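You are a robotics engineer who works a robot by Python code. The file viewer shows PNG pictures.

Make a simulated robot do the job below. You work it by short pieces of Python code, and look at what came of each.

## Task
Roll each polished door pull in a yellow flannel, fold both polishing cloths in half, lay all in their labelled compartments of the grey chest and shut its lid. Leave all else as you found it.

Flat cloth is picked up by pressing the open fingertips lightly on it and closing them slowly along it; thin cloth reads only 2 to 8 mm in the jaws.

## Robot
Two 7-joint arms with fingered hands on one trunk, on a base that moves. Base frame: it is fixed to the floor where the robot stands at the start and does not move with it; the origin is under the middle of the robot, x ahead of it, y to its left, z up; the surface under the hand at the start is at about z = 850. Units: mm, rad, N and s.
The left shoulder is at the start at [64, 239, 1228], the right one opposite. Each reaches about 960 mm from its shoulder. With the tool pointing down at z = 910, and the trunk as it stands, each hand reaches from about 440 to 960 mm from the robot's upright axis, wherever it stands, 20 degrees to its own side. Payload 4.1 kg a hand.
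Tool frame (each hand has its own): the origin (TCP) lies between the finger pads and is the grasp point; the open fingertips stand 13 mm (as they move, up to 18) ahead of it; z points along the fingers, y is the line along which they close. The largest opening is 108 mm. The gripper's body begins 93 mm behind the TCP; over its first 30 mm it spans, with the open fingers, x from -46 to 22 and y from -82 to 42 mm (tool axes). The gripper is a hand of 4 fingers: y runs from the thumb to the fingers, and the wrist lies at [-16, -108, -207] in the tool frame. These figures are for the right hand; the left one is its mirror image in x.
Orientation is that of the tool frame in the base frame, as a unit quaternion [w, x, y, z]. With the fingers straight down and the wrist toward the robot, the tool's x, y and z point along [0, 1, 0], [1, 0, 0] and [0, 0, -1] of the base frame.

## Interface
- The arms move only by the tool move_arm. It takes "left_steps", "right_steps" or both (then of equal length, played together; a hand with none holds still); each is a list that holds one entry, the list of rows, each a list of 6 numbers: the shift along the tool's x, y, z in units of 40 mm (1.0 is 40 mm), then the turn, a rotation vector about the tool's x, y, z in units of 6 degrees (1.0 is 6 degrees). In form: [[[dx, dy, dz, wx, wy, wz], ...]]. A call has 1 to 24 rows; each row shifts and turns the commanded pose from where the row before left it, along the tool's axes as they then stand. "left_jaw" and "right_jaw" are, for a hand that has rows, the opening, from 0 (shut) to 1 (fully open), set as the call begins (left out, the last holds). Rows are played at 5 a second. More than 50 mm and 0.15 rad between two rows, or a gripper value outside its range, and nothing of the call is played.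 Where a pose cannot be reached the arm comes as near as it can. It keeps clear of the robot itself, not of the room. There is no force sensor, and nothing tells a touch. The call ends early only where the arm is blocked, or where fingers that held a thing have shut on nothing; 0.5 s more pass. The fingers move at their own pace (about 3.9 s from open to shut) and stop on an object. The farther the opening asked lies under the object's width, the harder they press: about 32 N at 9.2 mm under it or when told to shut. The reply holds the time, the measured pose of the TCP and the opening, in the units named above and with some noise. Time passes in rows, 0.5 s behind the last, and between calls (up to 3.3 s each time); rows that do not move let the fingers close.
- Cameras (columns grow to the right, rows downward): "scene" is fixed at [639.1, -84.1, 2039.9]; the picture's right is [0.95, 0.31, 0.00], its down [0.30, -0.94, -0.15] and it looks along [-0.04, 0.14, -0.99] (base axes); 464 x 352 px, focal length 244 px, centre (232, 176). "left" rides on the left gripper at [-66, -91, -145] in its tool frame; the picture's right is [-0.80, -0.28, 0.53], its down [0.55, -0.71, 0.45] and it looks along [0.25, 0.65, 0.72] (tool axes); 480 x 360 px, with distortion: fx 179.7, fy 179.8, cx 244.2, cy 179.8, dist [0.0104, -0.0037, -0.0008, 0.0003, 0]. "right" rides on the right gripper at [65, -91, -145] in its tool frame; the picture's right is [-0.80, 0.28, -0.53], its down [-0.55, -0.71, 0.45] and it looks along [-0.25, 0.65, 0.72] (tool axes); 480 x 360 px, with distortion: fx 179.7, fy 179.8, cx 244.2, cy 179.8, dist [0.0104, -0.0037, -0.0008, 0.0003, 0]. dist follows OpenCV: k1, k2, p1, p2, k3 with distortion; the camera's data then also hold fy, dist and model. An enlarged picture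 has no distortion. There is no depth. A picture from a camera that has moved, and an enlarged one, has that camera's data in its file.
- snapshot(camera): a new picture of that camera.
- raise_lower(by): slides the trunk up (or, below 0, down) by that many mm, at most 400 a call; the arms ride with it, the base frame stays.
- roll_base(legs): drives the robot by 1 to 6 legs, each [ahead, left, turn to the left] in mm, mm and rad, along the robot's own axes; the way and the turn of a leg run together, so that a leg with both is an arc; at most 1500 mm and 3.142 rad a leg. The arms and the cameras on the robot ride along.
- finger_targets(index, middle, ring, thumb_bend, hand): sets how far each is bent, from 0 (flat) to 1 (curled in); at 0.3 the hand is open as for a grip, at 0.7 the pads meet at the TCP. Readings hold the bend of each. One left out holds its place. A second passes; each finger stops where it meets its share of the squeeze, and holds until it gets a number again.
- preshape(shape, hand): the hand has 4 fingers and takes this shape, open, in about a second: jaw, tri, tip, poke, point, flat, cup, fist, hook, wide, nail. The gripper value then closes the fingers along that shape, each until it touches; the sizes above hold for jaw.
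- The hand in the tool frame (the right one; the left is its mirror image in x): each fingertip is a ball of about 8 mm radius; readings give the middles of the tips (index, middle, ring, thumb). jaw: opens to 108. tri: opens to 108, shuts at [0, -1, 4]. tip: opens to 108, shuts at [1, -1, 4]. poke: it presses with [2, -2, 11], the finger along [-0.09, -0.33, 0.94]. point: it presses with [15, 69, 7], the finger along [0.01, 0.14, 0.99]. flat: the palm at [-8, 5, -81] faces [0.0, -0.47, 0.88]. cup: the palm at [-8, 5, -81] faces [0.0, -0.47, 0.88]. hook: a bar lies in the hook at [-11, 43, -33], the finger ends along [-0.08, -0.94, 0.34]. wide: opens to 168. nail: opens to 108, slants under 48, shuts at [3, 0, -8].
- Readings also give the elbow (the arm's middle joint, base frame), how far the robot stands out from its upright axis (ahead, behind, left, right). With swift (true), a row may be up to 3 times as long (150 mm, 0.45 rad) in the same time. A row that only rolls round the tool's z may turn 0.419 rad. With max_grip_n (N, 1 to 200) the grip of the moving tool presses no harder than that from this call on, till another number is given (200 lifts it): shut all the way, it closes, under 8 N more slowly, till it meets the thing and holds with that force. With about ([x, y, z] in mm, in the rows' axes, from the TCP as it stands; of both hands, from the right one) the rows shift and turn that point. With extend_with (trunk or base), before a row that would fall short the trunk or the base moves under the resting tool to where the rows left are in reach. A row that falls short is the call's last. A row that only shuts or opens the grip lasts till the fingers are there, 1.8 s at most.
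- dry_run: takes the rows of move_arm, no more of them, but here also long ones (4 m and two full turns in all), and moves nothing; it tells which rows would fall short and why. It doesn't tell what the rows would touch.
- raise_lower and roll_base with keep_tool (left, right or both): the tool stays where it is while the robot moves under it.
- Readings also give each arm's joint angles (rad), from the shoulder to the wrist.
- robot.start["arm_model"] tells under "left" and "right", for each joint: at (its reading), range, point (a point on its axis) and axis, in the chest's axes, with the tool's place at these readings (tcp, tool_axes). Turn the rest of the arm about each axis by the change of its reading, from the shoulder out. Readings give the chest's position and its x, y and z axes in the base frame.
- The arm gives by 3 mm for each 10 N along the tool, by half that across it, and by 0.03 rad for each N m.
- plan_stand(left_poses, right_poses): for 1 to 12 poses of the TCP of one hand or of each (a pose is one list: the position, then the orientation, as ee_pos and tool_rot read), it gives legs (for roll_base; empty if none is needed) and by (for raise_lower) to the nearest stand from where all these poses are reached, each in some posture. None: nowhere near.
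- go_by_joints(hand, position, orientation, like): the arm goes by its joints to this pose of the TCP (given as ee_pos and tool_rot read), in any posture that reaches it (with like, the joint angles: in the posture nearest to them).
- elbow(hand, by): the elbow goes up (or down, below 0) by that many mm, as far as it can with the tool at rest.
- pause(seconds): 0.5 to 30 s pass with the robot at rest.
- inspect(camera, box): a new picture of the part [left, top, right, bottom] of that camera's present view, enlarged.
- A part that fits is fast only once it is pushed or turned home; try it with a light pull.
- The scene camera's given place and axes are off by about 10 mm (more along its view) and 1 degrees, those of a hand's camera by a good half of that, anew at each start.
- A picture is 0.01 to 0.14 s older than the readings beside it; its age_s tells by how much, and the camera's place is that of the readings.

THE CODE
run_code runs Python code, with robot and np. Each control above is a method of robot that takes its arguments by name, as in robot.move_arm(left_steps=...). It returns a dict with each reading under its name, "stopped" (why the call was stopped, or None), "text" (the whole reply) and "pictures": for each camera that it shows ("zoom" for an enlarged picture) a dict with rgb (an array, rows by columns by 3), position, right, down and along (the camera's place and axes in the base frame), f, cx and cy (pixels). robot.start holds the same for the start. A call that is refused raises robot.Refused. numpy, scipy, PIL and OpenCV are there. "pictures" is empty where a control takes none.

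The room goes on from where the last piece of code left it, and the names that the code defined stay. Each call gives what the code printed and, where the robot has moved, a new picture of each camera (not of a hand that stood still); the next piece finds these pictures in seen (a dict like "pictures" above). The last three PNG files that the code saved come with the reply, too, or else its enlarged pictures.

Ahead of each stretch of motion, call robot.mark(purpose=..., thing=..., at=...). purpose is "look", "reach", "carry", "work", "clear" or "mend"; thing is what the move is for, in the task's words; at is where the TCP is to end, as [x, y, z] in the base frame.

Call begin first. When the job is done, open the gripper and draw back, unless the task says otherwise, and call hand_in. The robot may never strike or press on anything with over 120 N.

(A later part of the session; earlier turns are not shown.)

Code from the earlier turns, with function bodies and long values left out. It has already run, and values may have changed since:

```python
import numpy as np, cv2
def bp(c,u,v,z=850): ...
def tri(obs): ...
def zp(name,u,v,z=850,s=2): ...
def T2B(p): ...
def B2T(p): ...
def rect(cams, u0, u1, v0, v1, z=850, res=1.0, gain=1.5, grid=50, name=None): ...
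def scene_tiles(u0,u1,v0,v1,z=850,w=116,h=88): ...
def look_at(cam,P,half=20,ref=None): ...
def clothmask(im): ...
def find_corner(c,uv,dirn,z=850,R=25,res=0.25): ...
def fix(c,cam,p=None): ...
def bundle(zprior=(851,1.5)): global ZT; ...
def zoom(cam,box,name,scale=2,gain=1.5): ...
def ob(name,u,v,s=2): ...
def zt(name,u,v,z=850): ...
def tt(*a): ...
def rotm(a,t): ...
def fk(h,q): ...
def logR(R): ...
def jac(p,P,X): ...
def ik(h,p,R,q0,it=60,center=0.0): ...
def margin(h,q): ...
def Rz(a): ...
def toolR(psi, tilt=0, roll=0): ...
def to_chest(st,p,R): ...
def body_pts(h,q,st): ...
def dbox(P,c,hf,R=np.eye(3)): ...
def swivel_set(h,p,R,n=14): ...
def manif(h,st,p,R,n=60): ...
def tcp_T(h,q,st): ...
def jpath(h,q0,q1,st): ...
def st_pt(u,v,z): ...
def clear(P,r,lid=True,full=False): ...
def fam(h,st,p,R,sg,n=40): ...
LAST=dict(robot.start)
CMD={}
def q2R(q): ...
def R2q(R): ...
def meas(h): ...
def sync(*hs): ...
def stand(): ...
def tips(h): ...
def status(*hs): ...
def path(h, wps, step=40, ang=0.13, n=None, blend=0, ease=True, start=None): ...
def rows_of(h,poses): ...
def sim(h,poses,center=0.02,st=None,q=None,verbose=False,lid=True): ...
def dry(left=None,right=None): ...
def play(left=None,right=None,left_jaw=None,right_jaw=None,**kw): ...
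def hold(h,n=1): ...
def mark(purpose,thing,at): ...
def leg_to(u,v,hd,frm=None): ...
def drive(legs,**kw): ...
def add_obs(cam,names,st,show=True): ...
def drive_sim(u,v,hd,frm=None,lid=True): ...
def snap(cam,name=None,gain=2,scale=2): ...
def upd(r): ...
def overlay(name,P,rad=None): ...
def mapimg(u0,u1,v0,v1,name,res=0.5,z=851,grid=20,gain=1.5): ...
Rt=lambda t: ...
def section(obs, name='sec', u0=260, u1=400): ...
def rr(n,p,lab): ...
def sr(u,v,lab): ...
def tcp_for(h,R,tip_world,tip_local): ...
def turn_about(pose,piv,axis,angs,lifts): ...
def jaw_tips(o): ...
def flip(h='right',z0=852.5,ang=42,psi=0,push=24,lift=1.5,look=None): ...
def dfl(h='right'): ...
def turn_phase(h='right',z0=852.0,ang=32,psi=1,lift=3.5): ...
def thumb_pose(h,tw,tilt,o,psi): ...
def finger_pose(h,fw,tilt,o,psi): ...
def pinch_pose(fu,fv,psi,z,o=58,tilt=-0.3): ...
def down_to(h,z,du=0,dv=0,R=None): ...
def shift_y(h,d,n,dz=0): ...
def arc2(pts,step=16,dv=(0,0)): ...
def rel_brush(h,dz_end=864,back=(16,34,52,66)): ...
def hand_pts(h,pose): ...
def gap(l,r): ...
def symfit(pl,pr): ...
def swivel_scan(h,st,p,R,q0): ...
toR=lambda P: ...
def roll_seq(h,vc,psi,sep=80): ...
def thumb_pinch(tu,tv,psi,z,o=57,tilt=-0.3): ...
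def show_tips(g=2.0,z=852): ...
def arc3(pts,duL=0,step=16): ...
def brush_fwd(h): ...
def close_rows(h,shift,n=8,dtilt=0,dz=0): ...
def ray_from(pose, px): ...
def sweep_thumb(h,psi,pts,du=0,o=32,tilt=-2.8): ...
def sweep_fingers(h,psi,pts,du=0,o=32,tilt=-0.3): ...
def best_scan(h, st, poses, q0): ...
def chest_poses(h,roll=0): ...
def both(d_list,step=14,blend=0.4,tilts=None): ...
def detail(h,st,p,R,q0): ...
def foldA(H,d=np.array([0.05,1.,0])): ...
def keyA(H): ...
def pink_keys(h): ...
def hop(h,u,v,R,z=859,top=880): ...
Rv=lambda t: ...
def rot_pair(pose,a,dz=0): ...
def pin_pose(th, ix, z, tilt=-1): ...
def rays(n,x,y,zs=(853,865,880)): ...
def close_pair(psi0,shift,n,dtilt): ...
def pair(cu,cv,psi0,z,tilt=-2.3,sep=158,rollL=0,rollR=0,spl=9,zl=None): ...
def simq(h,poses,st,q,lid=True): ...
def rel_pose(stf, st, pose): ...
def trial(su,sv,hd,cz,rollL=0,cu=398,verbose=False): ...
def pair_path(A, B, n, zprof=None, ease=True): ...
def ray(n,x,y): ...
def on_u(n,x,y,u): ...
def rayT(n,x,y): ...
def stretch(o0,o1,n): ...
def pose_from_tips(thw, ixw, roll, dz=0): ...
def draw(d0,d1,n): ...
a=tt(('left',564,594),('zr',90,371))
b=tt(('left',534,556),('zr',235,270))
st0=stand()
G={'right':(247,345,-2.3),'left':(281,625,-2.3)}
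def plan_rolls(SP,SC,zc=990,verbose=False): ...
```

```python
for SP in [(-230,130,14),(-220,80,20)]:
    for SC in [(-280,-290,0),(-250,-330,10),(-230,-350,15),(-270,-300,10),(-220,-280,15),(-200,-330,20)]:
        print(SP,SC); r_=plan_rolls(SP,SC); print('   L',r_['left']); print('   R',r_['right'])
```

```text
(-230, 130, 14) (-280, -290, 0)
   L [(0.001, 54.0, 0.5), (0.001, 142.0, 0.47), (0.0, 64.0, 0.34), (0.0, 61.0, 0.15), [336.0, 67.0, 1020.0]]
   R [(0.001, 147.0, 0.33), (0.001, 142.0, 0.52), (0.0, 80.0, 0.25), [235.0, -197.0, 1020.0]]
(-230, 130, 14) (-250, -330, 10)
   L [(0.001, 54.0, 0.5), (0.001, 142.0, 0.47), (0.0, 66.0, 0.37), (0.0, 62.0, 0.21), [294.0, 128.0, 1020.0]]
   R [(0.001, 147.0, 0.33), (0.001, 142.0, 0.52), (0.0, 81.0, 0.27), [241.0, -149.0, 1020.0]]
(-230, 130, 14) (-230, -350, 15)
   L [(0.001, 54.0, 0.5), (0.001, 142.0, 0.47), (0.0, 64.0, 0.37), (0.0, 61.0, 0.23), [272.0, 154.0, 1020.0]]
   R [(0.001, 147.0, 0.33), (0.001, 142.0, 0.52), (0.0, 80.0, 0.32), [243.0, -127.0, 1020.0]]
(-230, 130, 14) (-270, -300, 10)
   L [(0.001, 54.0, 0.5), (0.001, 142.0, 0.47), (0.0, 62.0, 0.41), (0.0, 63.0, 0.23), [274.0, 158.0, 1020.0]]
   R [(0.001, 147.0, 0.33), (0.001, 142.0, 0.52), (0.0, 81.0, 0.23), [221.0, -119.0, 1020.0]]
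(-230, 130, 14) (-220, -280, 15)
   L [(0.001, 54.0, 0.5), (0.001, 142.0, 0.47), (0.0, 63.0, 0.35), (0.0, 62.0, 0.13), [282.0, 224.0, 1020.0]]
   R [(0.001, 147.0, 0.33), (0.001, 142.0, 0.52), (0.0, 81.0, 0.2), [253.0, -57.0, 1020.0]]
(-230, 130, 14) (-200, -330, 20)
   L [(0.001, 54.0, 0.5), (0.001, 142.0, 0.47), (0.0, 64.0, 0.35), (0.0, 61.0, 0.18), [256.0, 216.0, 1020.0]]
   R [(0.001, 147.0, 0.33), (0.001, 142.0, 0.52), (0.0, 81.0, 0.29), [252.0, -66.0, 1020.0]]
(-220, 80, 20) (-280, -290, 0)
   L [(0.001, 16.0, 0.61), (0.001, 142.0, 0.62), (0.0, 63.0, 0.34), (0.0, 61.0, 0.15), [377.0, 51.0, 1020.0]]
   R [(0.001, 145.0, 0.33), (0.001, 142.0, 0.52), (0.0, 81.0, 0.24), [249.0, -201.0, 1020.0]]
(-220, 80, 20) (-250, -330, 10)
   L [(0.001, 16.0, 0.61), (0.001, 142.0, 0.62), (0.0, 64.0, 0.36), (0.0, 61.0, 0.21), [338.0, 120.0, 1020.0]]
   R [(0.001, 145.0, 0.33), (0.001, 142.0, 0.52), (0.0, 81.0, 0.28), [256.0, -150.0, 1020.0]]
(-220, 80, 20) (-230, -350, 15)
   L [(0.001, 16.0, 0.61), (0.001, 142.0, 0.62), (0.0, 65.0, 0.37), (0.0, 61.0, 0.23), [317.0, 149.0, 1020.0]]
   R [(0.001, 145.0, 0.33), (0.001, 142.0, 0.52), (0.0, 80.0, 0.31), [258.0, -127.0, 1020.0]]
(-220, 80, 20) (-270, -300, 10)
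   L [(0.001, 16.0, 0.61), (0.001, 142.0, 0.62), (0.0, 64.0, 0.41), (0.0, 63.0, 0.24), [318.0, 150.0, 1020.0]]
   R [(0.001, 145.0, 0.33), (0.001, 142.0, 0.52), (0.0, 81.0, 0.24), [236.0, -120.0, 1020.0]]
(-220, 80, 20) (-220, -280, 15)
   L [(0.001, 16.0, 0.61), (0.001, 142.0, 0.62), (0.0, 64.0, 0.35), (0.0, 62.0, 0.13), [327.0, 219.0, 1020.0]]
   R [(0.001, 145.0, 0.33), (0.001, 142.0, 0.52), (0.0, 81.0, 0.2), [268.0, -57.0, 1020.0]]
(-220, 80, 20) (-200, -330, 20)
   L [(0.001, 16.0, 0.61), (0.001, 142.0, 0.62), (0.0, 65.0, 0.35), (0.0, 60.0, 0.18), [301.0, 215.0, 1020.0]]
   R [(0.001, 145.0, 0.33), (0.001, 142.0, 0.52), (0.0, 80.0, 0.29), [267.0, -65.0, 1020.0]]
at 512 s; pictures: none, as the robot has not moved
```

```python
def hclear(h,poses): return min(clear(*hand_pts(h,p)) for p in poses)
SP=(-230,130,np.radians(14),st0[3])
tg={h:rel_pose(SP,st0,(np.array([G[h][0],G[h][1],985.]),toolR(G[h][2]))) for h in G}
print({h:tg[h][0].round() for h in tg})
tl_=(np.array([455,-270,990.]),tg['left'][1])
l=path('left',[(CMD['left'][0]+[-10,30,25],CMD['left'][1]),tl_],n=13,blend=0.5)
r=path('right',[(CMD['right'][0]+[0,5,40],CMD['right'][1]),tg['right']],n=13,blend=0.5)
print(gap(l,r),hclear('left',l),hclear('right',r)); ql=sim('left',l,center=0); qr=sim('right',r,center=0)
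def drive_chk(legsT,poses,qs,frm=None):
    st=frm or stand(); s0=st; legs=[]
    for u,v,hd in legsT:
        lg=leg_to(u,v,hd,st[:3]); legs.append(lg); out=[]
        for t in np.linspace(0,1,9):
            a=lg[2]*t; d=np.array([lg[0],lg[1],0])*t
            if abs(a)>1e-5: d=Rz(a/2)@d*np.sin(a/2)/(a/2)
            d=Rz(st[2])@d; s2=(st[0]+d[0],st[1]+d[1],st[2]+a,st[3])
            out.append([round(clear(*body_pts(h,np.array(qs[h]),s2))) for h in('left','right')]+[round(clear(*hand_pts(h,rel_pose(s0,s2,poses[h])))) for h in('left','right')])
        print((u,v,hd),np.array(out).min(0)); st=s2
    return legs
legs=drive_chk([(-230,130,14)],{'left':l[-1],'right':r[-1]},{'left':ql,'right':qr})
```

```text
{'right': array([ 337., -484.,  985.]), 'left': array([ 533., -281.,  985.])}
[19. 22. 24. 26. 30. 34. 39. 45. 50. 57. 64. 71. 75.] 38.1550322774018 7.4294978580102224
left sim rows 13 err 0.001 min clear 55.0 min margin 0.25 q end [ 0.19  0.99 -0.29  2.26  0.76 -1.31  0.52]
right sim rows 13 err 0.001 min clear 141.0 min margin 0.36 q end [ 1.78  0.24 -1.75  1.66 -2.01  1.39 -0.96]
(-230, 130, 14) [132 184  48  47]
at 512 s; pictures: none, as the robot has not moved
```

```python
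mark('reach','rolled door pulls',r[-1][0])
play(left=l,right=r,left_jaw=0.6,right_jaw=0.6)
mark('reach','rolled door pulls',[247,345,985])
drive([leg_to(-230,130,14)])
status()
snap('left',gain=1.6); snap('right',gain=1.6); mapimg(230,600,-680,-400,'m',res=0.45,z=865,gain=2.2)
```

```text
t 518.9 stand [-219.9  126.8   13.3 1297.3] stopped: None
left [230.1 576.4 991.2] cmd-meas [0. 0. 0.] [0. 0. 0.] open 65.5 [0.46, 0.46, 0.46, 0.44] q [ 0.21  0.97 -0.28  2.27  0.76 -1.34  0.52] elbow [-188.  696. 1088.] clear 268
right [261.7 334.8 984.5] cmd-meas [0. 0. 0.] [0. 0. 0.] open 65.1 [0.46, 0.46, 0.46, 0.45] q [ 1.78  0.26 -1.75  1.67 -2.01  1.39 -0.96] elbow [ 265.   73. 1381.] clear 260
at 519 s; pictures: scene, right, left, left.png, right.png, m.png
```

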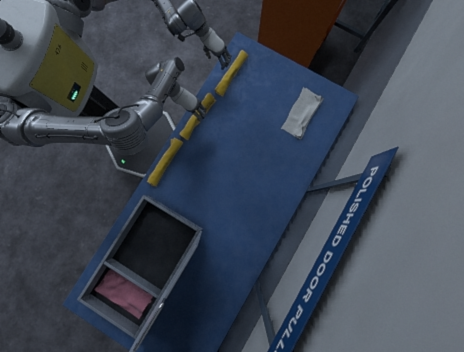

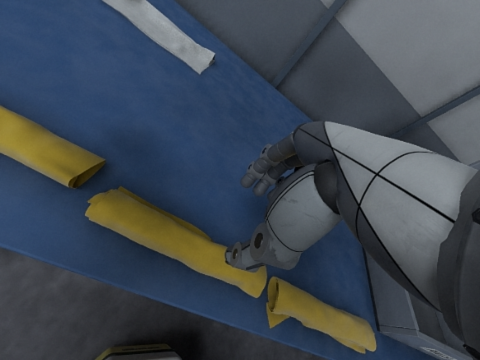

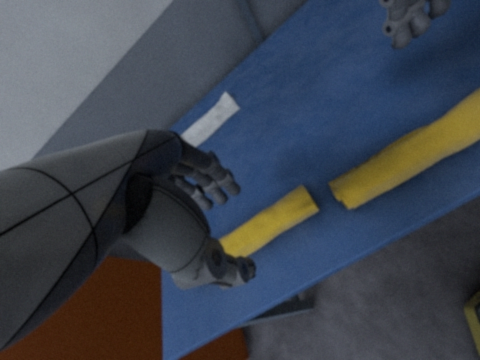

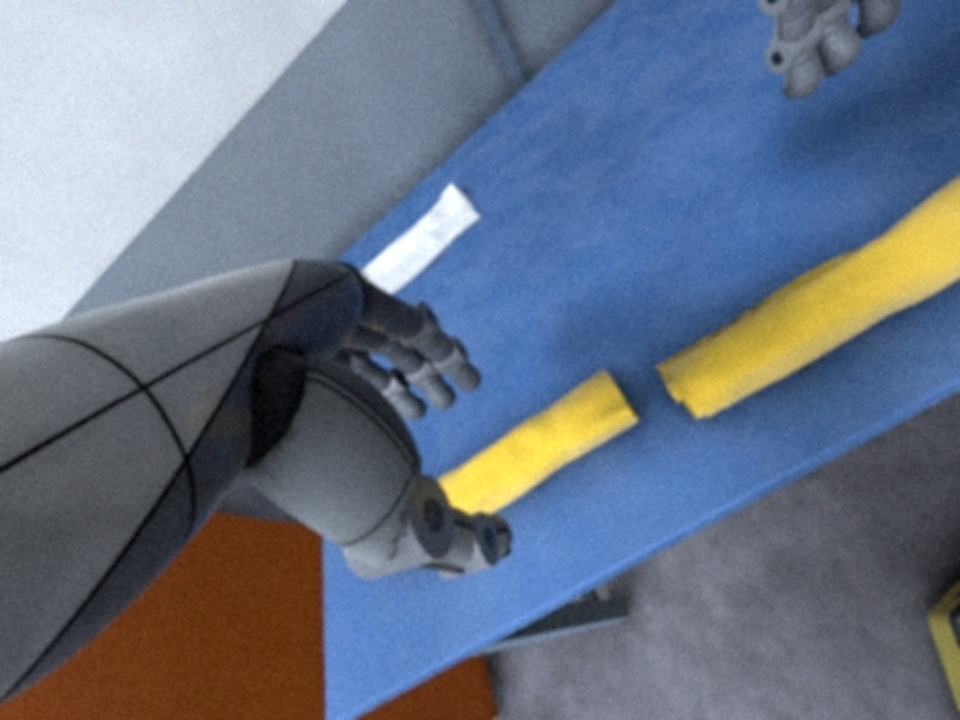

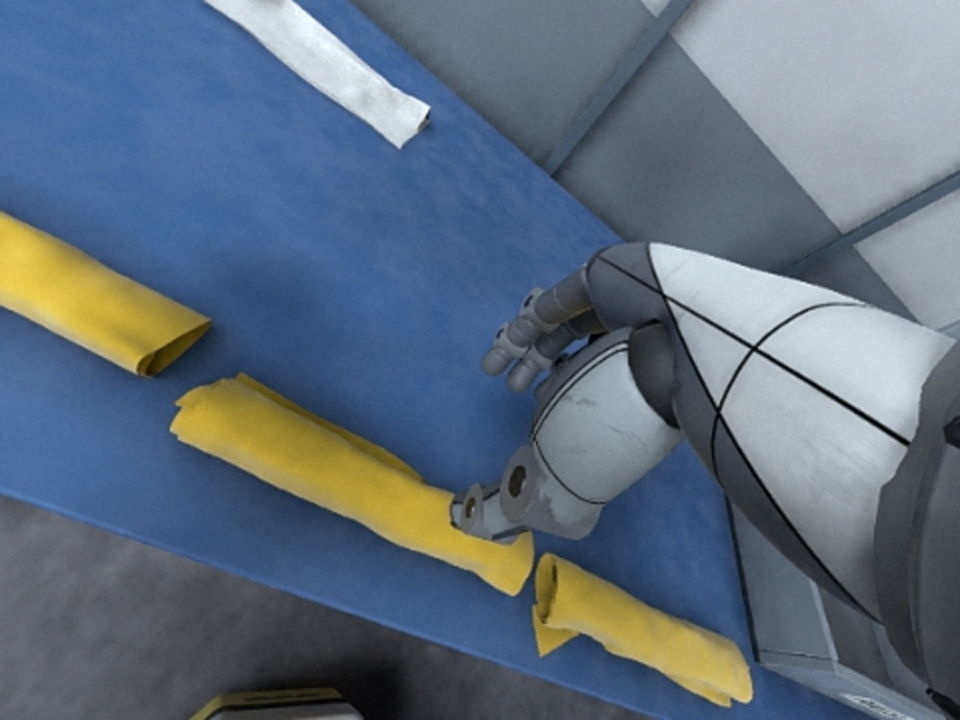

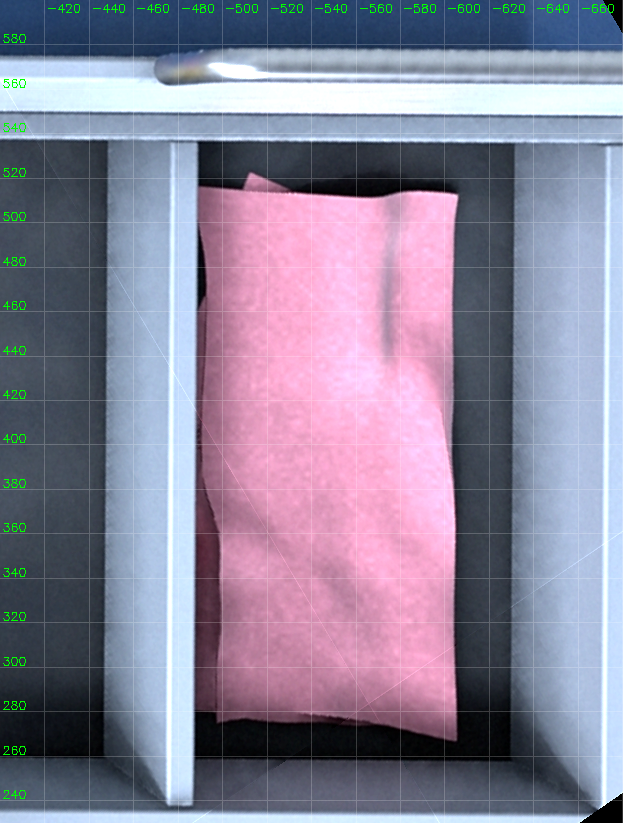

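```python
print('roll3 right end',tt(('left',605,371),('right',211,321)),tt(('left',638,420),('right',140,372)))
print('roll2 left end',tt(('left',697,417),('right',170,430)))
print('roll2 near',zt('right',270,485,868),zt('right',390,540,868),'far',zt('right',300,418,868),zt('right',420,482,868), 'right end',zt('right',515,596,872))
print('roll3 near',zt('left',570,462,868),zt('left',500,508,868),'far',zt('left',550,407,870),zt('left',470,457,870))
```

```text
roll3 right end (array([302. , 501. , 860.3]), array([0.6, 0.6])) (array([250.6, 504.7, 865. ]), array([1., 1.]))
roll2 left end (array([229.9, 472.8, 863.8]), array([0.1, 0.1]))
roll2 near [222.4 410.7 868. ] [219.4 328.4 868. ] far [266.4 418.1 868. ] [262.  323.1 868. ] right end [215.9 225.7 872. ]
roll3 near [249.4 562.9 868. ] [248.9 630.1 868. ] far [297.  554.3 870. ] [301.5 639.  870. ]
at 519 s; pictures: none, as the robot has not moved
```

```python
GR=np.array([244,349,870.]); GL=np.array([277,630,870.]); Rg=toolR(-2.3)
l=path('left',[(GL+[0,0,55],Rg),(GL,Rg)],step=24,blend=0.5); r=path('right',[(GR+[0,0,55],Rg),(GR,Rg)],n=len(l),blend=0.5)
print(len(l),gap(l,r).min()); sim('left',l,center=0); sim('right',r,center=0)
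mark('reach','rolled door pulls',GR)
play(left=l,right=r)
print(dfl('left'),dfl('right'))
play(left=hold('left',9),right=hold('right',9),left_jaw=0.15,right_jaw=0.15,max_grip_n=20)
status()
snap('left',gain=1.6); snap('right',gain=1.6)
```

```text
8 76.0
left sim rows 8 err 0.001 min clear 142.0 min margin 0.28 q end [ 0.21  0.85 -0.38  1.87  0.69 -1.06  0.3 ]
right sim rows 8 err 0.001 min clear 142.0 min margin 0.48 q end [ 1.61  0.08 -1.86  1.5  -2.15  1.33 -0.89]
[-0.4  0.9 -0.2] [-0.   1.7 -0.3]
t 524.8 stand [-220.8  128.5   13.3 1297.3] stopped: None
left [276.8 630.8 870.5] cmd-meas [ 0.2 -0.8 -0.5] [ 0.  -0.2 -0.1] open 19.7 [0.63, 0.63, 0.63, 0.6] q [ 0.22  0.85 -0.38  1.88  0.68 -1.06  0.32] elbow [-174.  667. 1051.] clear 148
right [244.4 350.4 870.3] cmd-meas [-0.4 -1.4 -0.3] [0.1 0.1 0.1] open 18.9 [0.62, 0.63, 0.64, 0.61] q [ 1.62  0.08 -1.86  1.51 -2.15  1.34 -0.88] elbow [ 249.  111. 1294.] clear 146
at 525 s; pictures: scene, right, left, left.png, right.png
```

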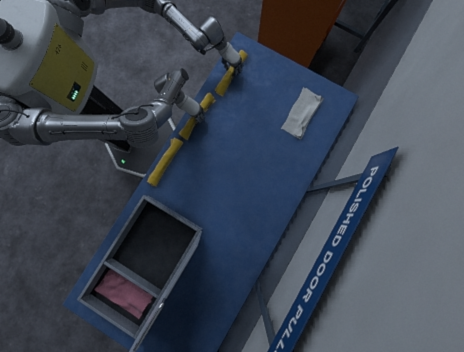

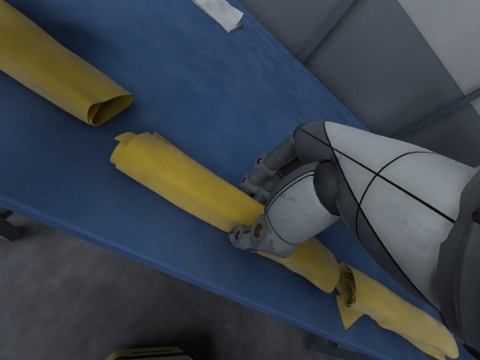

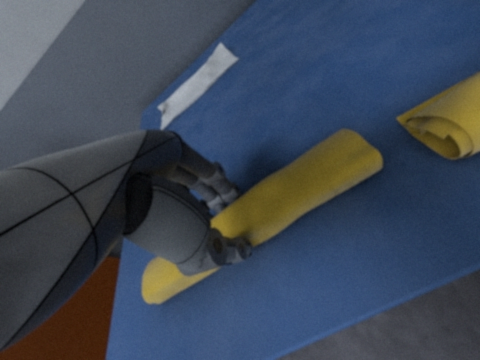

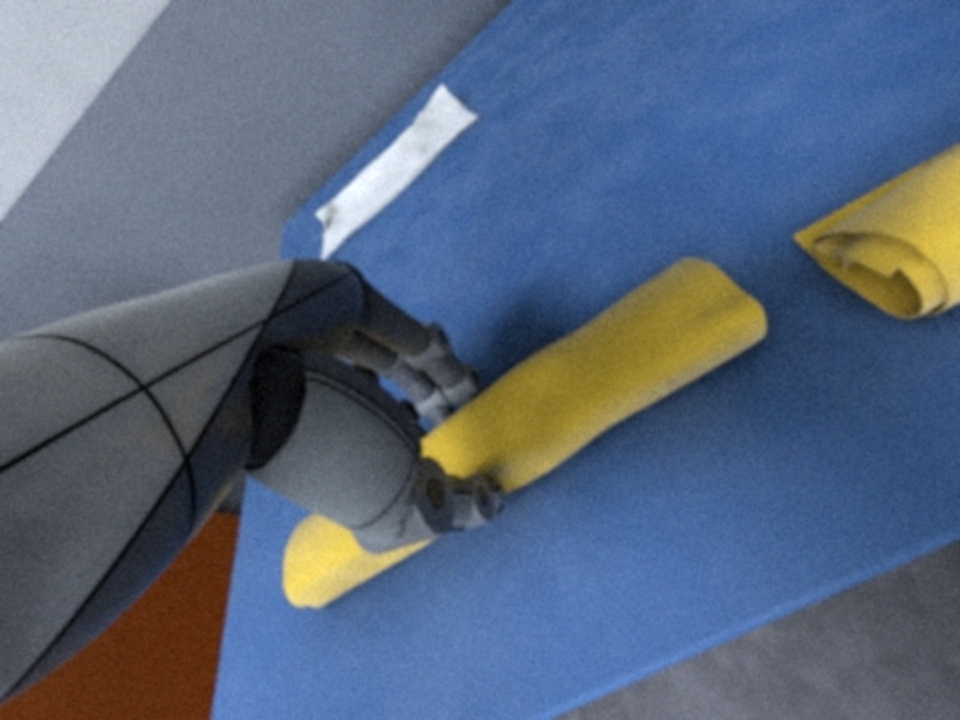

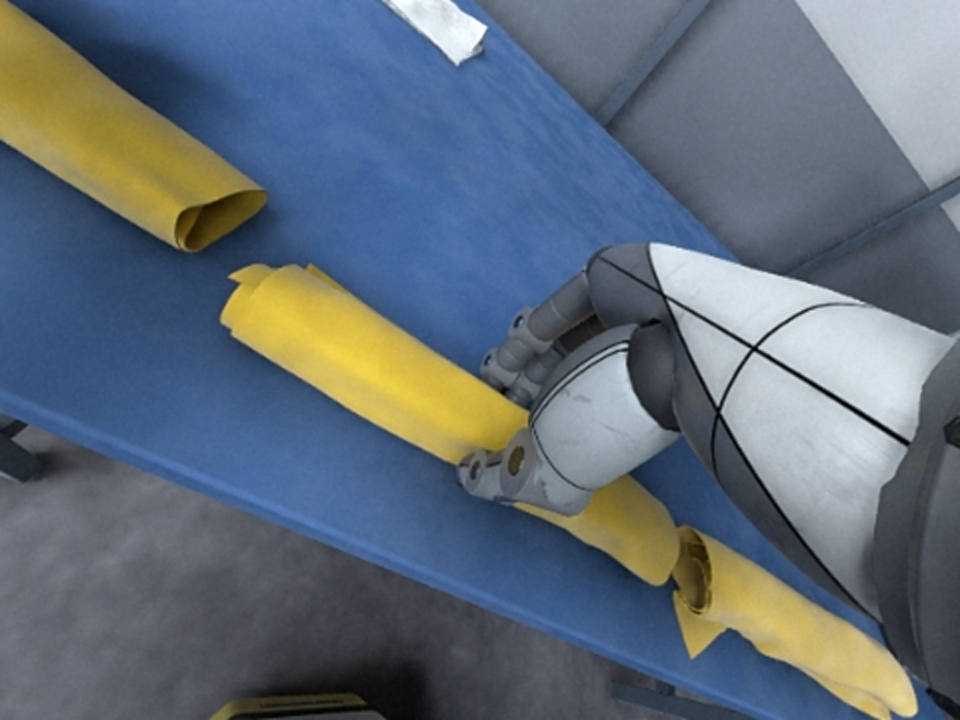

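```python
l=path('left',[(GL+[0,0,25],Rg),(GL+[5,0,140],toolR(-2.3,-10))],step=20,blend=0.5); r=path('right',[(GR+[0,0,25],Rg),(GR+[25,-5,140],toolR(-2.3,-10))],n=len(l),blend=0.5)
sim('left',l,center=0); sim('right',r,center=0)
mark('carry','rolled door pulls',r[-1][0])
play(left=l,right=r)
status()
snap('left',gain=1.6); snap('right',gain=1.6)
```

```text
left sim rows 9 err 0.0 min clear 151.0 min margin 0.41 q end [ 0.22  0.96 -0.21  2.11  0.77 -1.12  0.4 ]
right sim rows 9 err 0.001 min clear 151.0 min margin 0.49 q end [ 1.86  0.19 -1.78  1.69 -2.08  1.49 -0.87]
t 527.8 stand [-220.4  129.1   13.3 1297.3] stopped: None
left [ 281.6  631.5 1009.5] cmd-meas [ 0.4 -1.5  0.5] [ 0.2  0.  -0.2] open 15.5 [0.63, 0.63, 0.64, 0.65] q [ 0.22  0.97 -0.21  2.12  0.76 -1.12  0.41] elbow [-185.  697. 1090.] clear 270
right [ 269.5  346.3 1010.1] cmd-meas [-0.5 -2.3 -0.1] [ 0.1 -0.1 -0.1] open 17.8 [0.62, 0.63, 0.64, 0.61] q [ 1.87  0.19 -1.78  1.7  -2.07  1.49 -0.87] elbow [ 247.  102. 1403.] clear 270
at 528 s; pictures: scene, right, left, left.png, right.png
```

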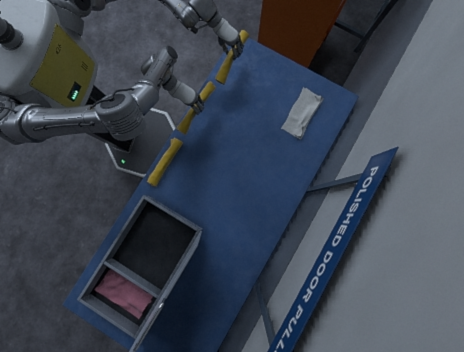

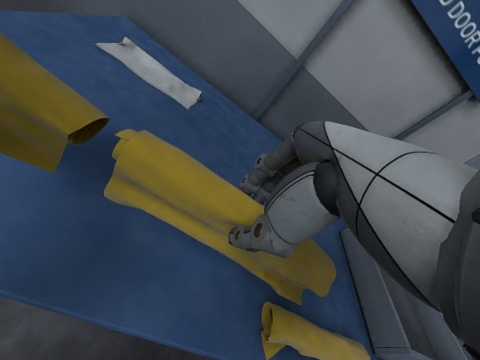

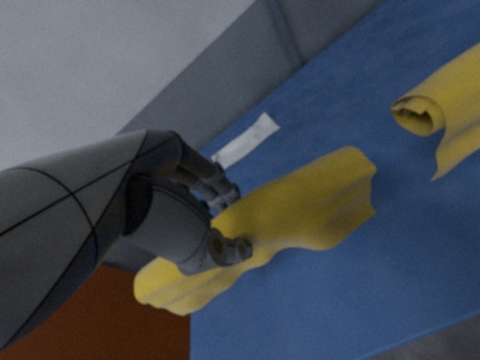

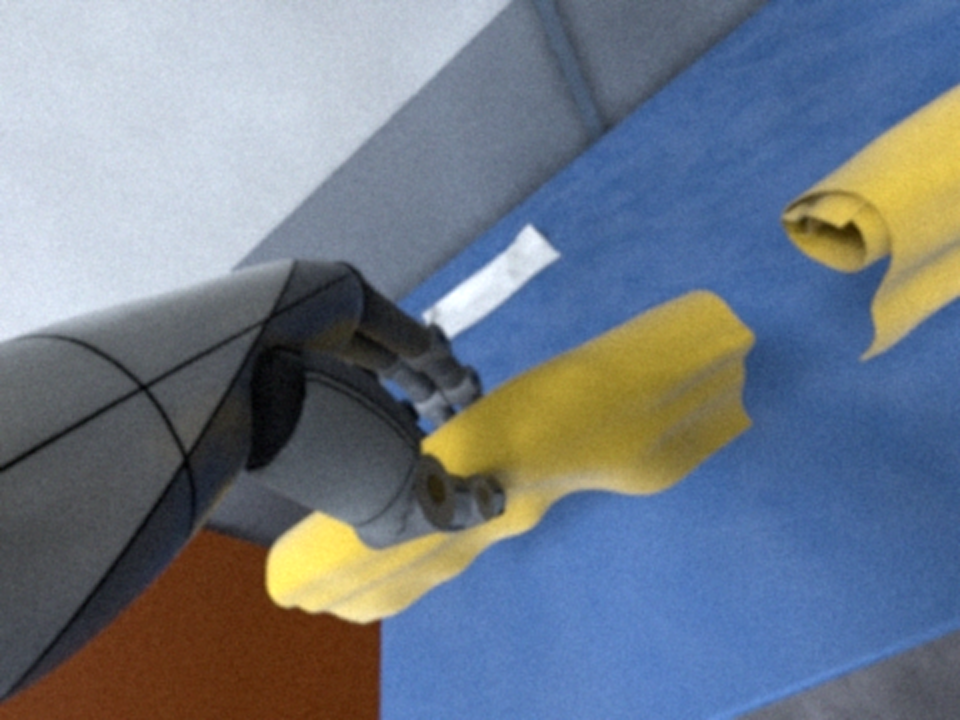

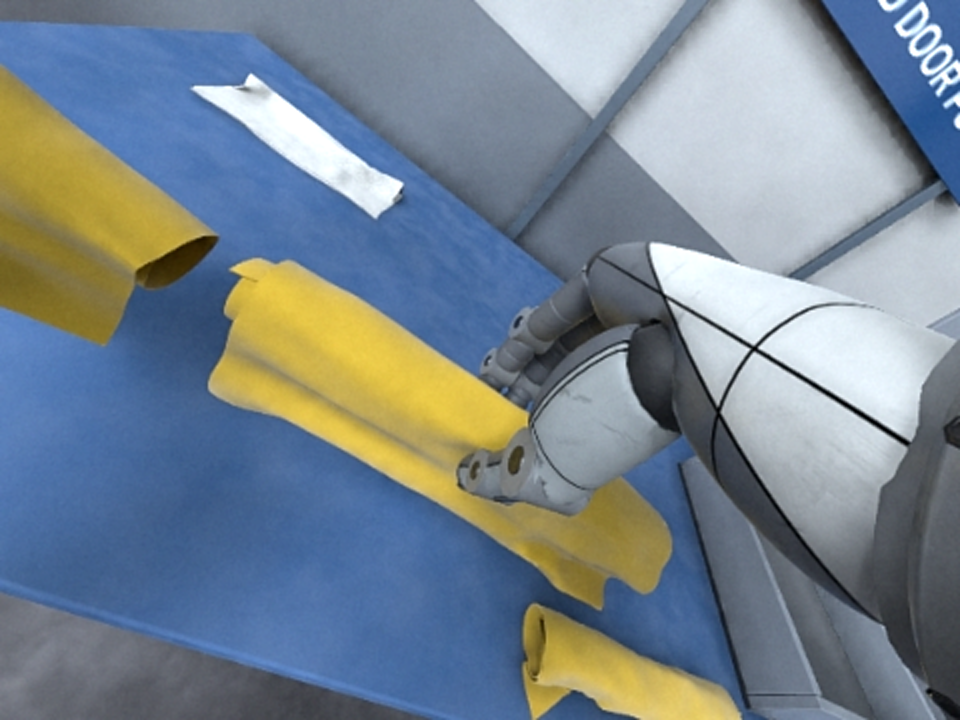

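```python
print('roll3 tail R',tt(('left',750,425),('right',104,345)), 'end',tt(('left',705,290),('right',218,237)))
print('roll2 tail L: plane v=470');
for x,y in [(862,361),(875,335),(872,305),(890,258),(785,215),(845,270),(840,190)]:
    a,d=rayT('left',x,y); t=(468-a[1])/d[1]; print((a+d*t).round())
a,d=rayT('right',602,610); t=(228-a[1])/d[1]; print('tail R',(a+d*t).round())
a,d=rayT('right',655,590); t=(222-a[1])/d[1]; print('end R',(a+d*t).round())
a,d=rayT('left',365,623); t=(750-a[1])/d[1]; print('roll 3 tail L',(a+d*t).round())
mapimg(180,380,180,800,'m',res=0.6,z=1010,gain=1.6)
```

```text
roll3 tail R (array([261.9, 517.8, 931.2]), array([0.4, 0.4])) end (array([300.6, 500.4, 991.5]), array([1.2, 1.2]))
roll2 tail L: plane v=470
[257. 468. 943.]
[253. 468. 965.]
[255. 468. 981.]
[ 251.  468. 1007.]
[ 290.  468. 1011.]
[266. 468. 994.]
[ 268.  468. 1028.]
tail R [229. 228. 967.]
end R [ 236.  222. 1000.]
roll 3 tail L [258. 750. 963.]
at 532 s; pictures: m.png
```

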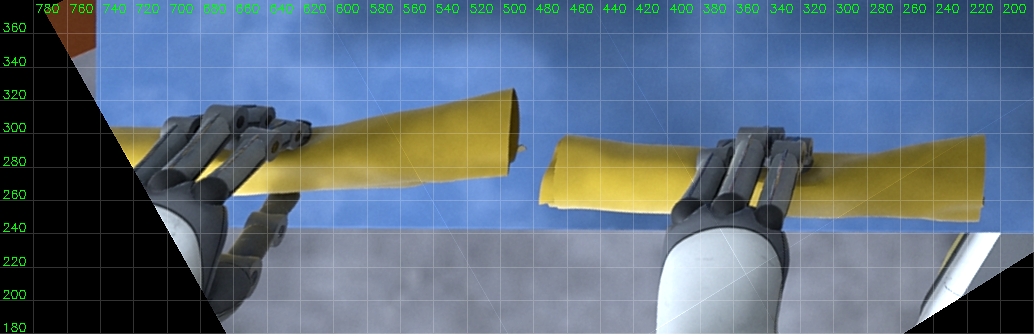

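```python
legs=drive_chk([(-245,-320,9)],{h:CMD[h] for h in CMD},{h:LAST[h+'_joint angles'] for h in CMD})
mark('carry','rolled door pulls',[240,-140,1010])
drive(legs)
status()
snap('left',gain=1.8); snap('right',gain=1.8)
```

```text
(-245, -320, 9) [270 216 149  76]
t 544.1 stand [-244.5 -319.1    8.7 1297.3] stopped: None
left [ 295.7  141.9 1009.4] cmd-meas [0. 0. 0.] [0. 0. 0.] open 14.5 [0.62, 0.63, 0.64, 0.65] q [ 0.22  0.97 -0.21  2.12  0.76 -1.12  0.41] elbow [-165.  244. 1090.] clear 270
right [ 260.6 -141.4 1009.9] cmd-meas [0. 0. 0.] [0. 0. 0.] open 18.9 [0.63, 0.63, 0.64, 0.61] q [ 1.87  0.19 -1.78  1.7  -2.08  1.49 -0.86] elbow [ 218. -383. 1403.] clear 216
at 545 s; pictures: scene, right, left, left.png, right.png
```

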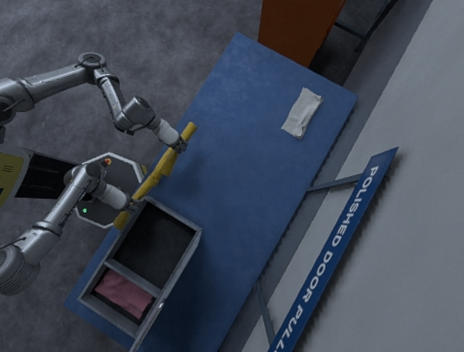

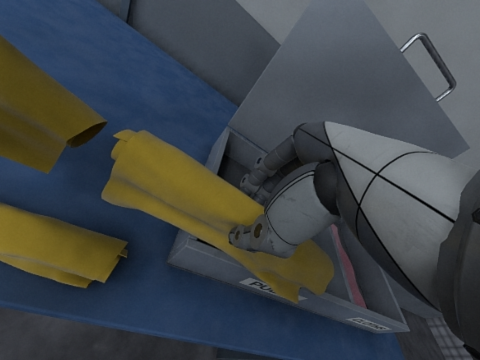

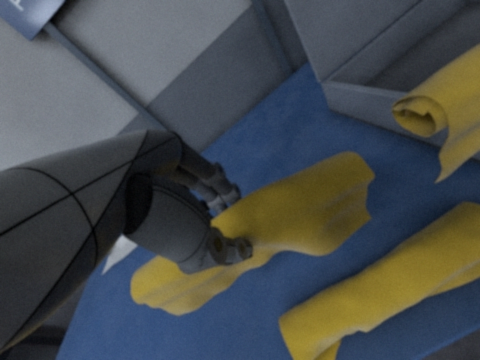

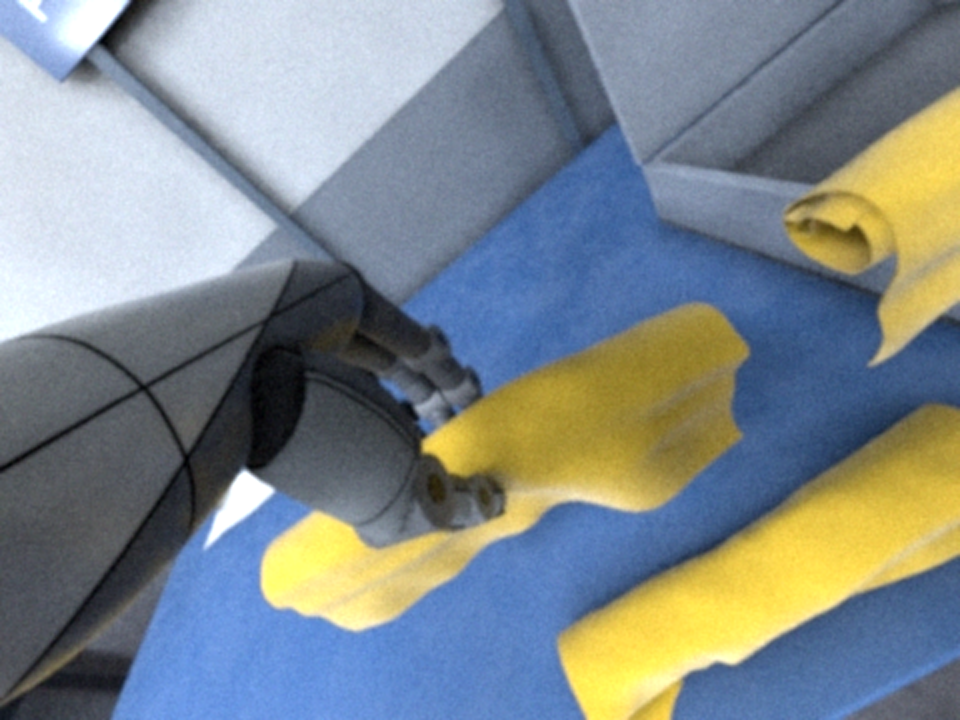

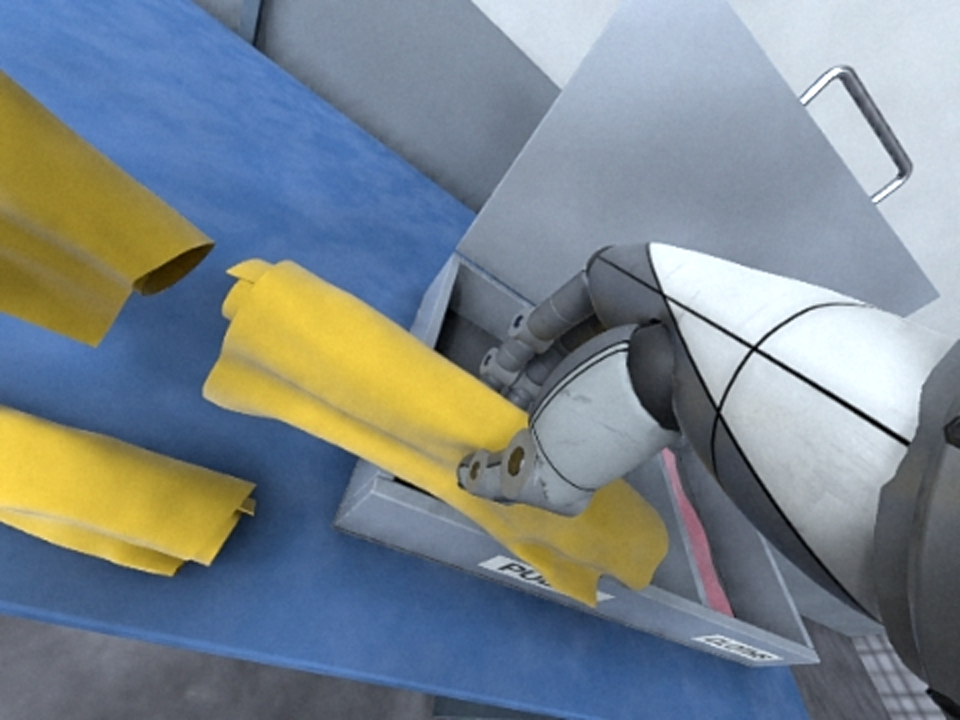

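```python
def lay_roll(h,uf,v,psi,run=80,zf=877.5,roll=0,t0=-25,ztop=1005):
    W=[(uf+run+2,ztop,t0),(uf+run,955,t0),(uf+run-4,916,t0),(uf+run*0.78,898,t0),(uf+run*0.42,888,t0*0.72),(uf+8,881.5,-5),(uf,zf,0)]
    W=[(np.array([u,v,z]),toolR(psi,t,roll)) for u,z,t in W]
    a=path(h,W[:2],step=36,blend=0.6,ease=False); b=path(h,W[2:],step=15,ang=0.09,blend=0.4,start=W[1])
    return a+b
r=lay_roll('right',328,-289,-1)
print(len(r),gap(hold('left',1),r).min()); sim('right',r,center=0)
mark('carry','rolled door pull',r[-1][0])
play(left=hold('left',1),right=r,left_jaw=0.09,max_grip_n=20)
status()
snap('left',gain=1.8); snap('right',gain=2.0)
```

```text
19 134.0
right sim rows 19 err 0.001 min clear 47.0 min margin 0.2 q end [ 1.65  0.46 -2.05  1.73 -2.31  1.05 -0.96]
t 549.2 stand [-244.3 -320.2    8.7 1297.3] stopped: None
left [ 295.6  141.8 1009.4] cmd-meas [0.1 0.1 0. ] [0. 0. 0.] open 13.7 [0.63, 0.63, 0.65, 0.67] q [ 0.21  0.97 -0.21  2.12  0.77 -1.12  0.41] elbow [-166.  244. 1090.] clear 270
right [ 328.7 -288.7  878.8] cmd-meas [-0.7 -0.3 -1.3] [ 0.  -0.2 -0. ] open 18.9 [0.63, 0.63, 0.64, 0.61] q [ 1.66  0.47 -2.04  1.74 -2.31  1.06 -0.96] elbow [ 258. -510. 1348.] clear 82
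at 550 s; pictures: scene, right, left.png, right.png
```

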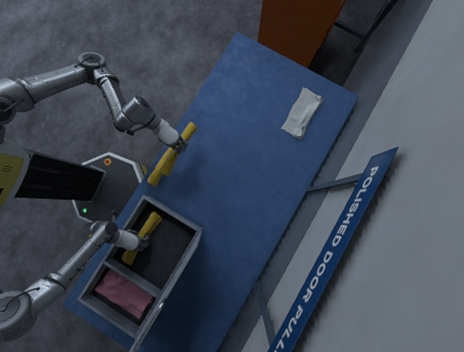

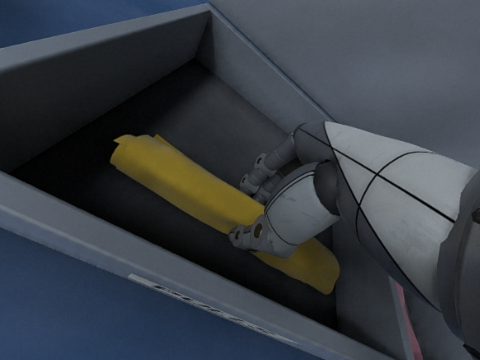

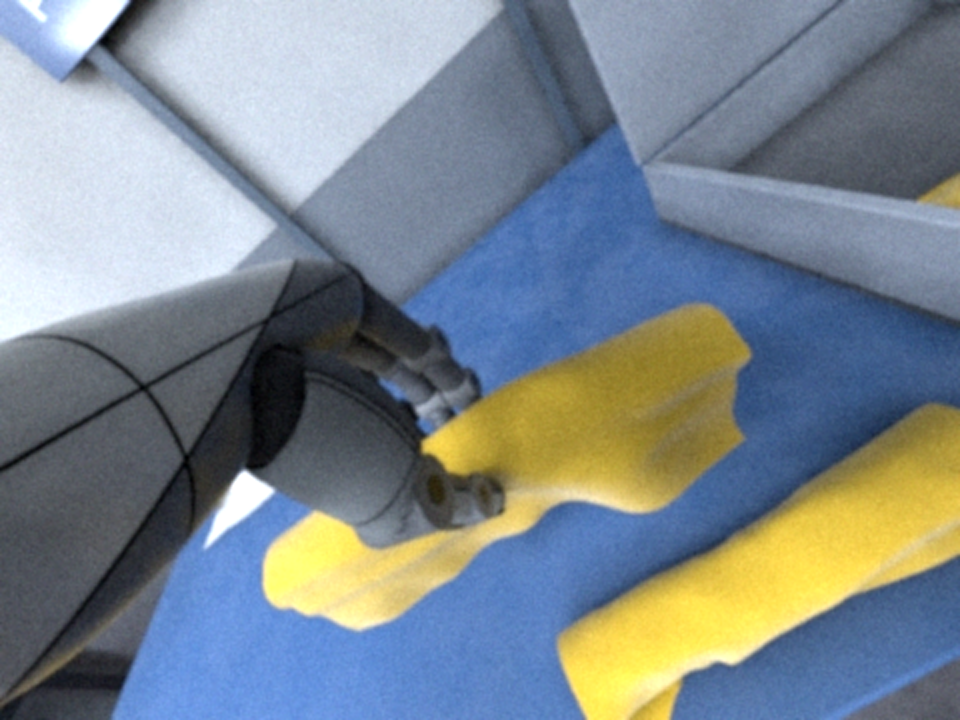

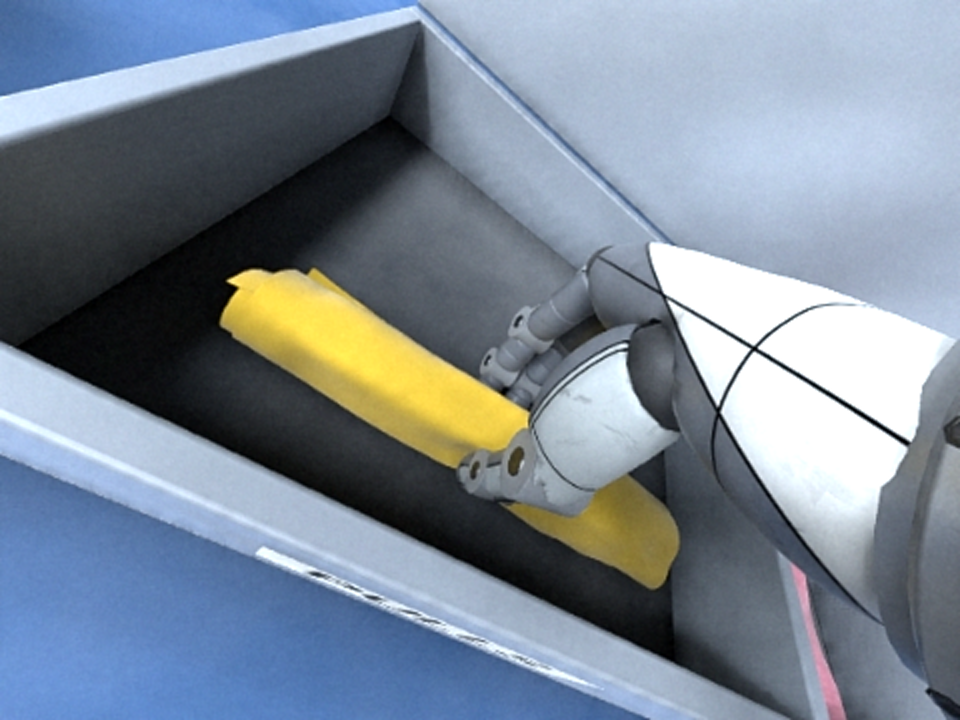

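```python
p,R=CMD['right']
r=hold('right',5)+path('right',[(p+[0,0,30],R),(p+[0,-15,85],R),(np.array([330,-560,1020.]),toolR(-12))],step=38,blend=0.5)
mark('clear','rolled door pull',r[-1][0])
lfull=lay_roll('left',402,-284,0,run=75,roll=-5,ztop=1030)
k=[i for i,(p_,_) in enumerate(lfull) if p_[2]<1012 and p_[1]<-250][0]
l1=path('left',[(np.array([330,60,1035.]),toolR(-4,-14,-2)),(np.array([479,-284,1025.]),toolR(0,-25,-5))],step=40,blend=0.6)
l=hold('left',len(r)-len(l1)+3)+l1
print(len(r),len(l1),gap(l,r)); sim('left',l,center=0); sim('right',r,center=0); print(hclear('left',l))
# roll's right end against the right hand
n=max(len(l),len(r)); rr=r+[r[-1]]*(n-len(r))
print([round(min(np.linalg.norm(hand_pts('right',b)[0]-(a[0]+[0,-135,-20]),axis=1)-hand_pts('right',b)[1])) for a,b in zip(l,rr)])
```

```text
16 13 [296. 296. 296. 296. 296. 290. 271. 244. 235. 229. 223. 218. 215. 212.
 210. 194. 163. 135. 123.]
left sim rows 19 err 0.0 min clear 103.0 min margin 0.35 q end [ 0.73  0.1  -0.77  1.59 -0.17 -1.19  0.94]
right sim rows 16 err 0.0 min clear 77.0 min margin 0.27 q end [ 1.95  1.23 -2.3   2.14 -2.28  0.91 -1.18]
45.41122270514474
[217, 217, 217, 217, 217, 220, 219, 211, 212, 218, 225, 233, 237, 240, 244, 232, 205, 183, 173]
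at 550 s; pictures: none, as the robot has not moved
```

```python
play(left=l,right=r,right_jaw=0.48)
status()
snap('left',gain=2.0); snap('right',gain=2.0)
```

```text
t 559.1 stand [-243.5 -323.8    8.7 1297.1] stopped: None
left [ 479.1 -283.9 1025.3] cmd-meas [-0.1 -0.1 -0.3] [0.1 0.  0.1] open 13.4 [0.64, 0.63, 0.64, 0.67] q [ 0.8   0.21 -0.89  1.62 -0.11 -1.21  1.09] elbow [  78.  -15. 1047.] clear 110
right [ 330.  -560.9 1020.1] cmd-meas [-0.   0.9 -0.1] [-0.   0.3 -0.2] open 51.7 [0.51, 0.51, 0.51, 0.52] q [ 1.86  1.3  -2.16  2.16 -2.28  0.98 -1.26] elbow [ 139. -781. 1461.] clear 222
at 559 s; pictures: scene, right, left, left.png, right.png
```

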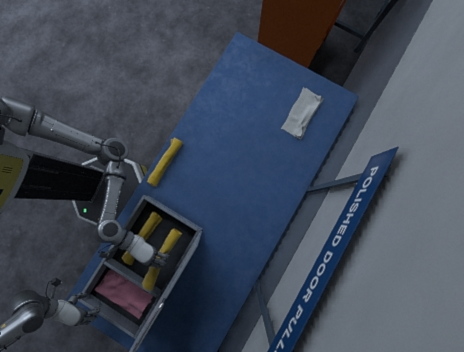

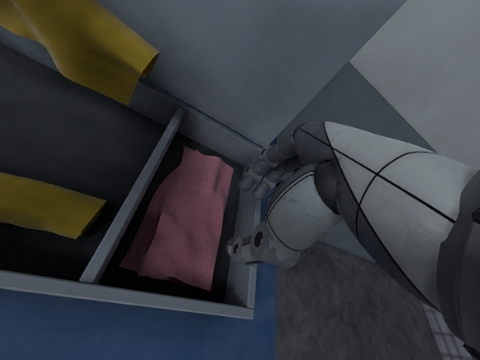

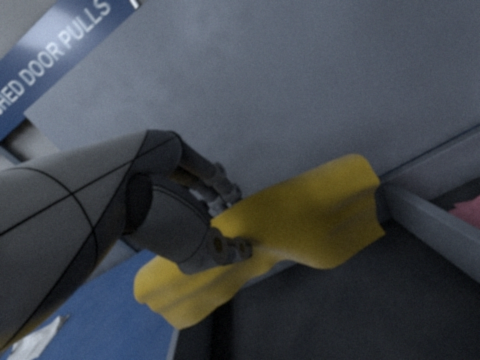

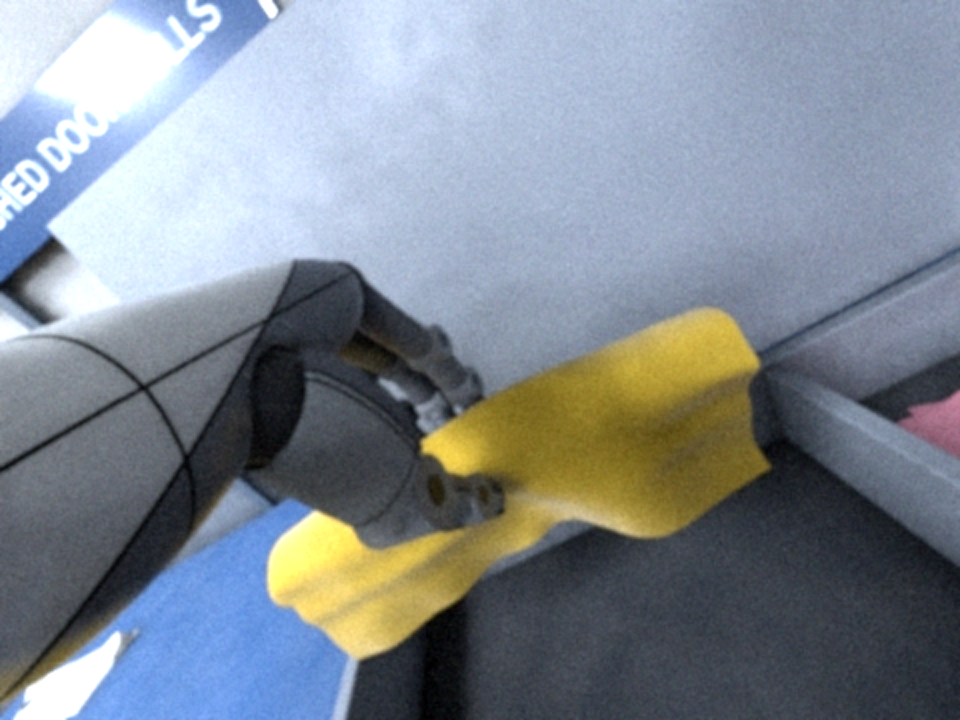

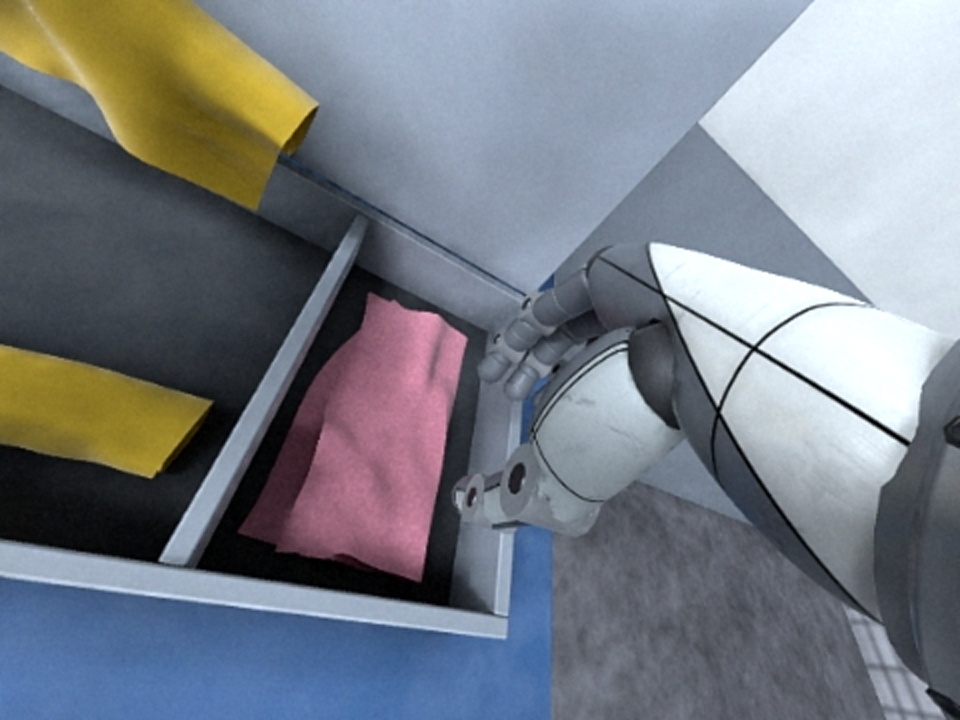

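```python
print('tail R',tt(('left',770,468),('right',257,210)),'end far',tt(('left',722,310),('right',319,104)),'end near',tt(('left',758,368),('right',283,146)))
print('roll2 far edge',zt('right',214,402,862),zt('right',100,368,870),'near',zt('right',152,477,866))
mapimg(250,560,-470,-100,'m',res=0.5,z=875,gain=2.0)
```

```text
tail R (array([ 464.1, -398.3,  943.9]), array([0.8, 0.8])) end far (array([ 492.5, -414.9, 1017.9]), array([3., 3.])) end near (array([ 466.1, -408. , 1000. ]), array([1., 1.]))
roll2 far edge [ 356.6 -423.8  862. ] [ 353.5 -362.8  870. ] near [ 300.7 -418.1  866. ]
at 559 s; pictures: m.png
```

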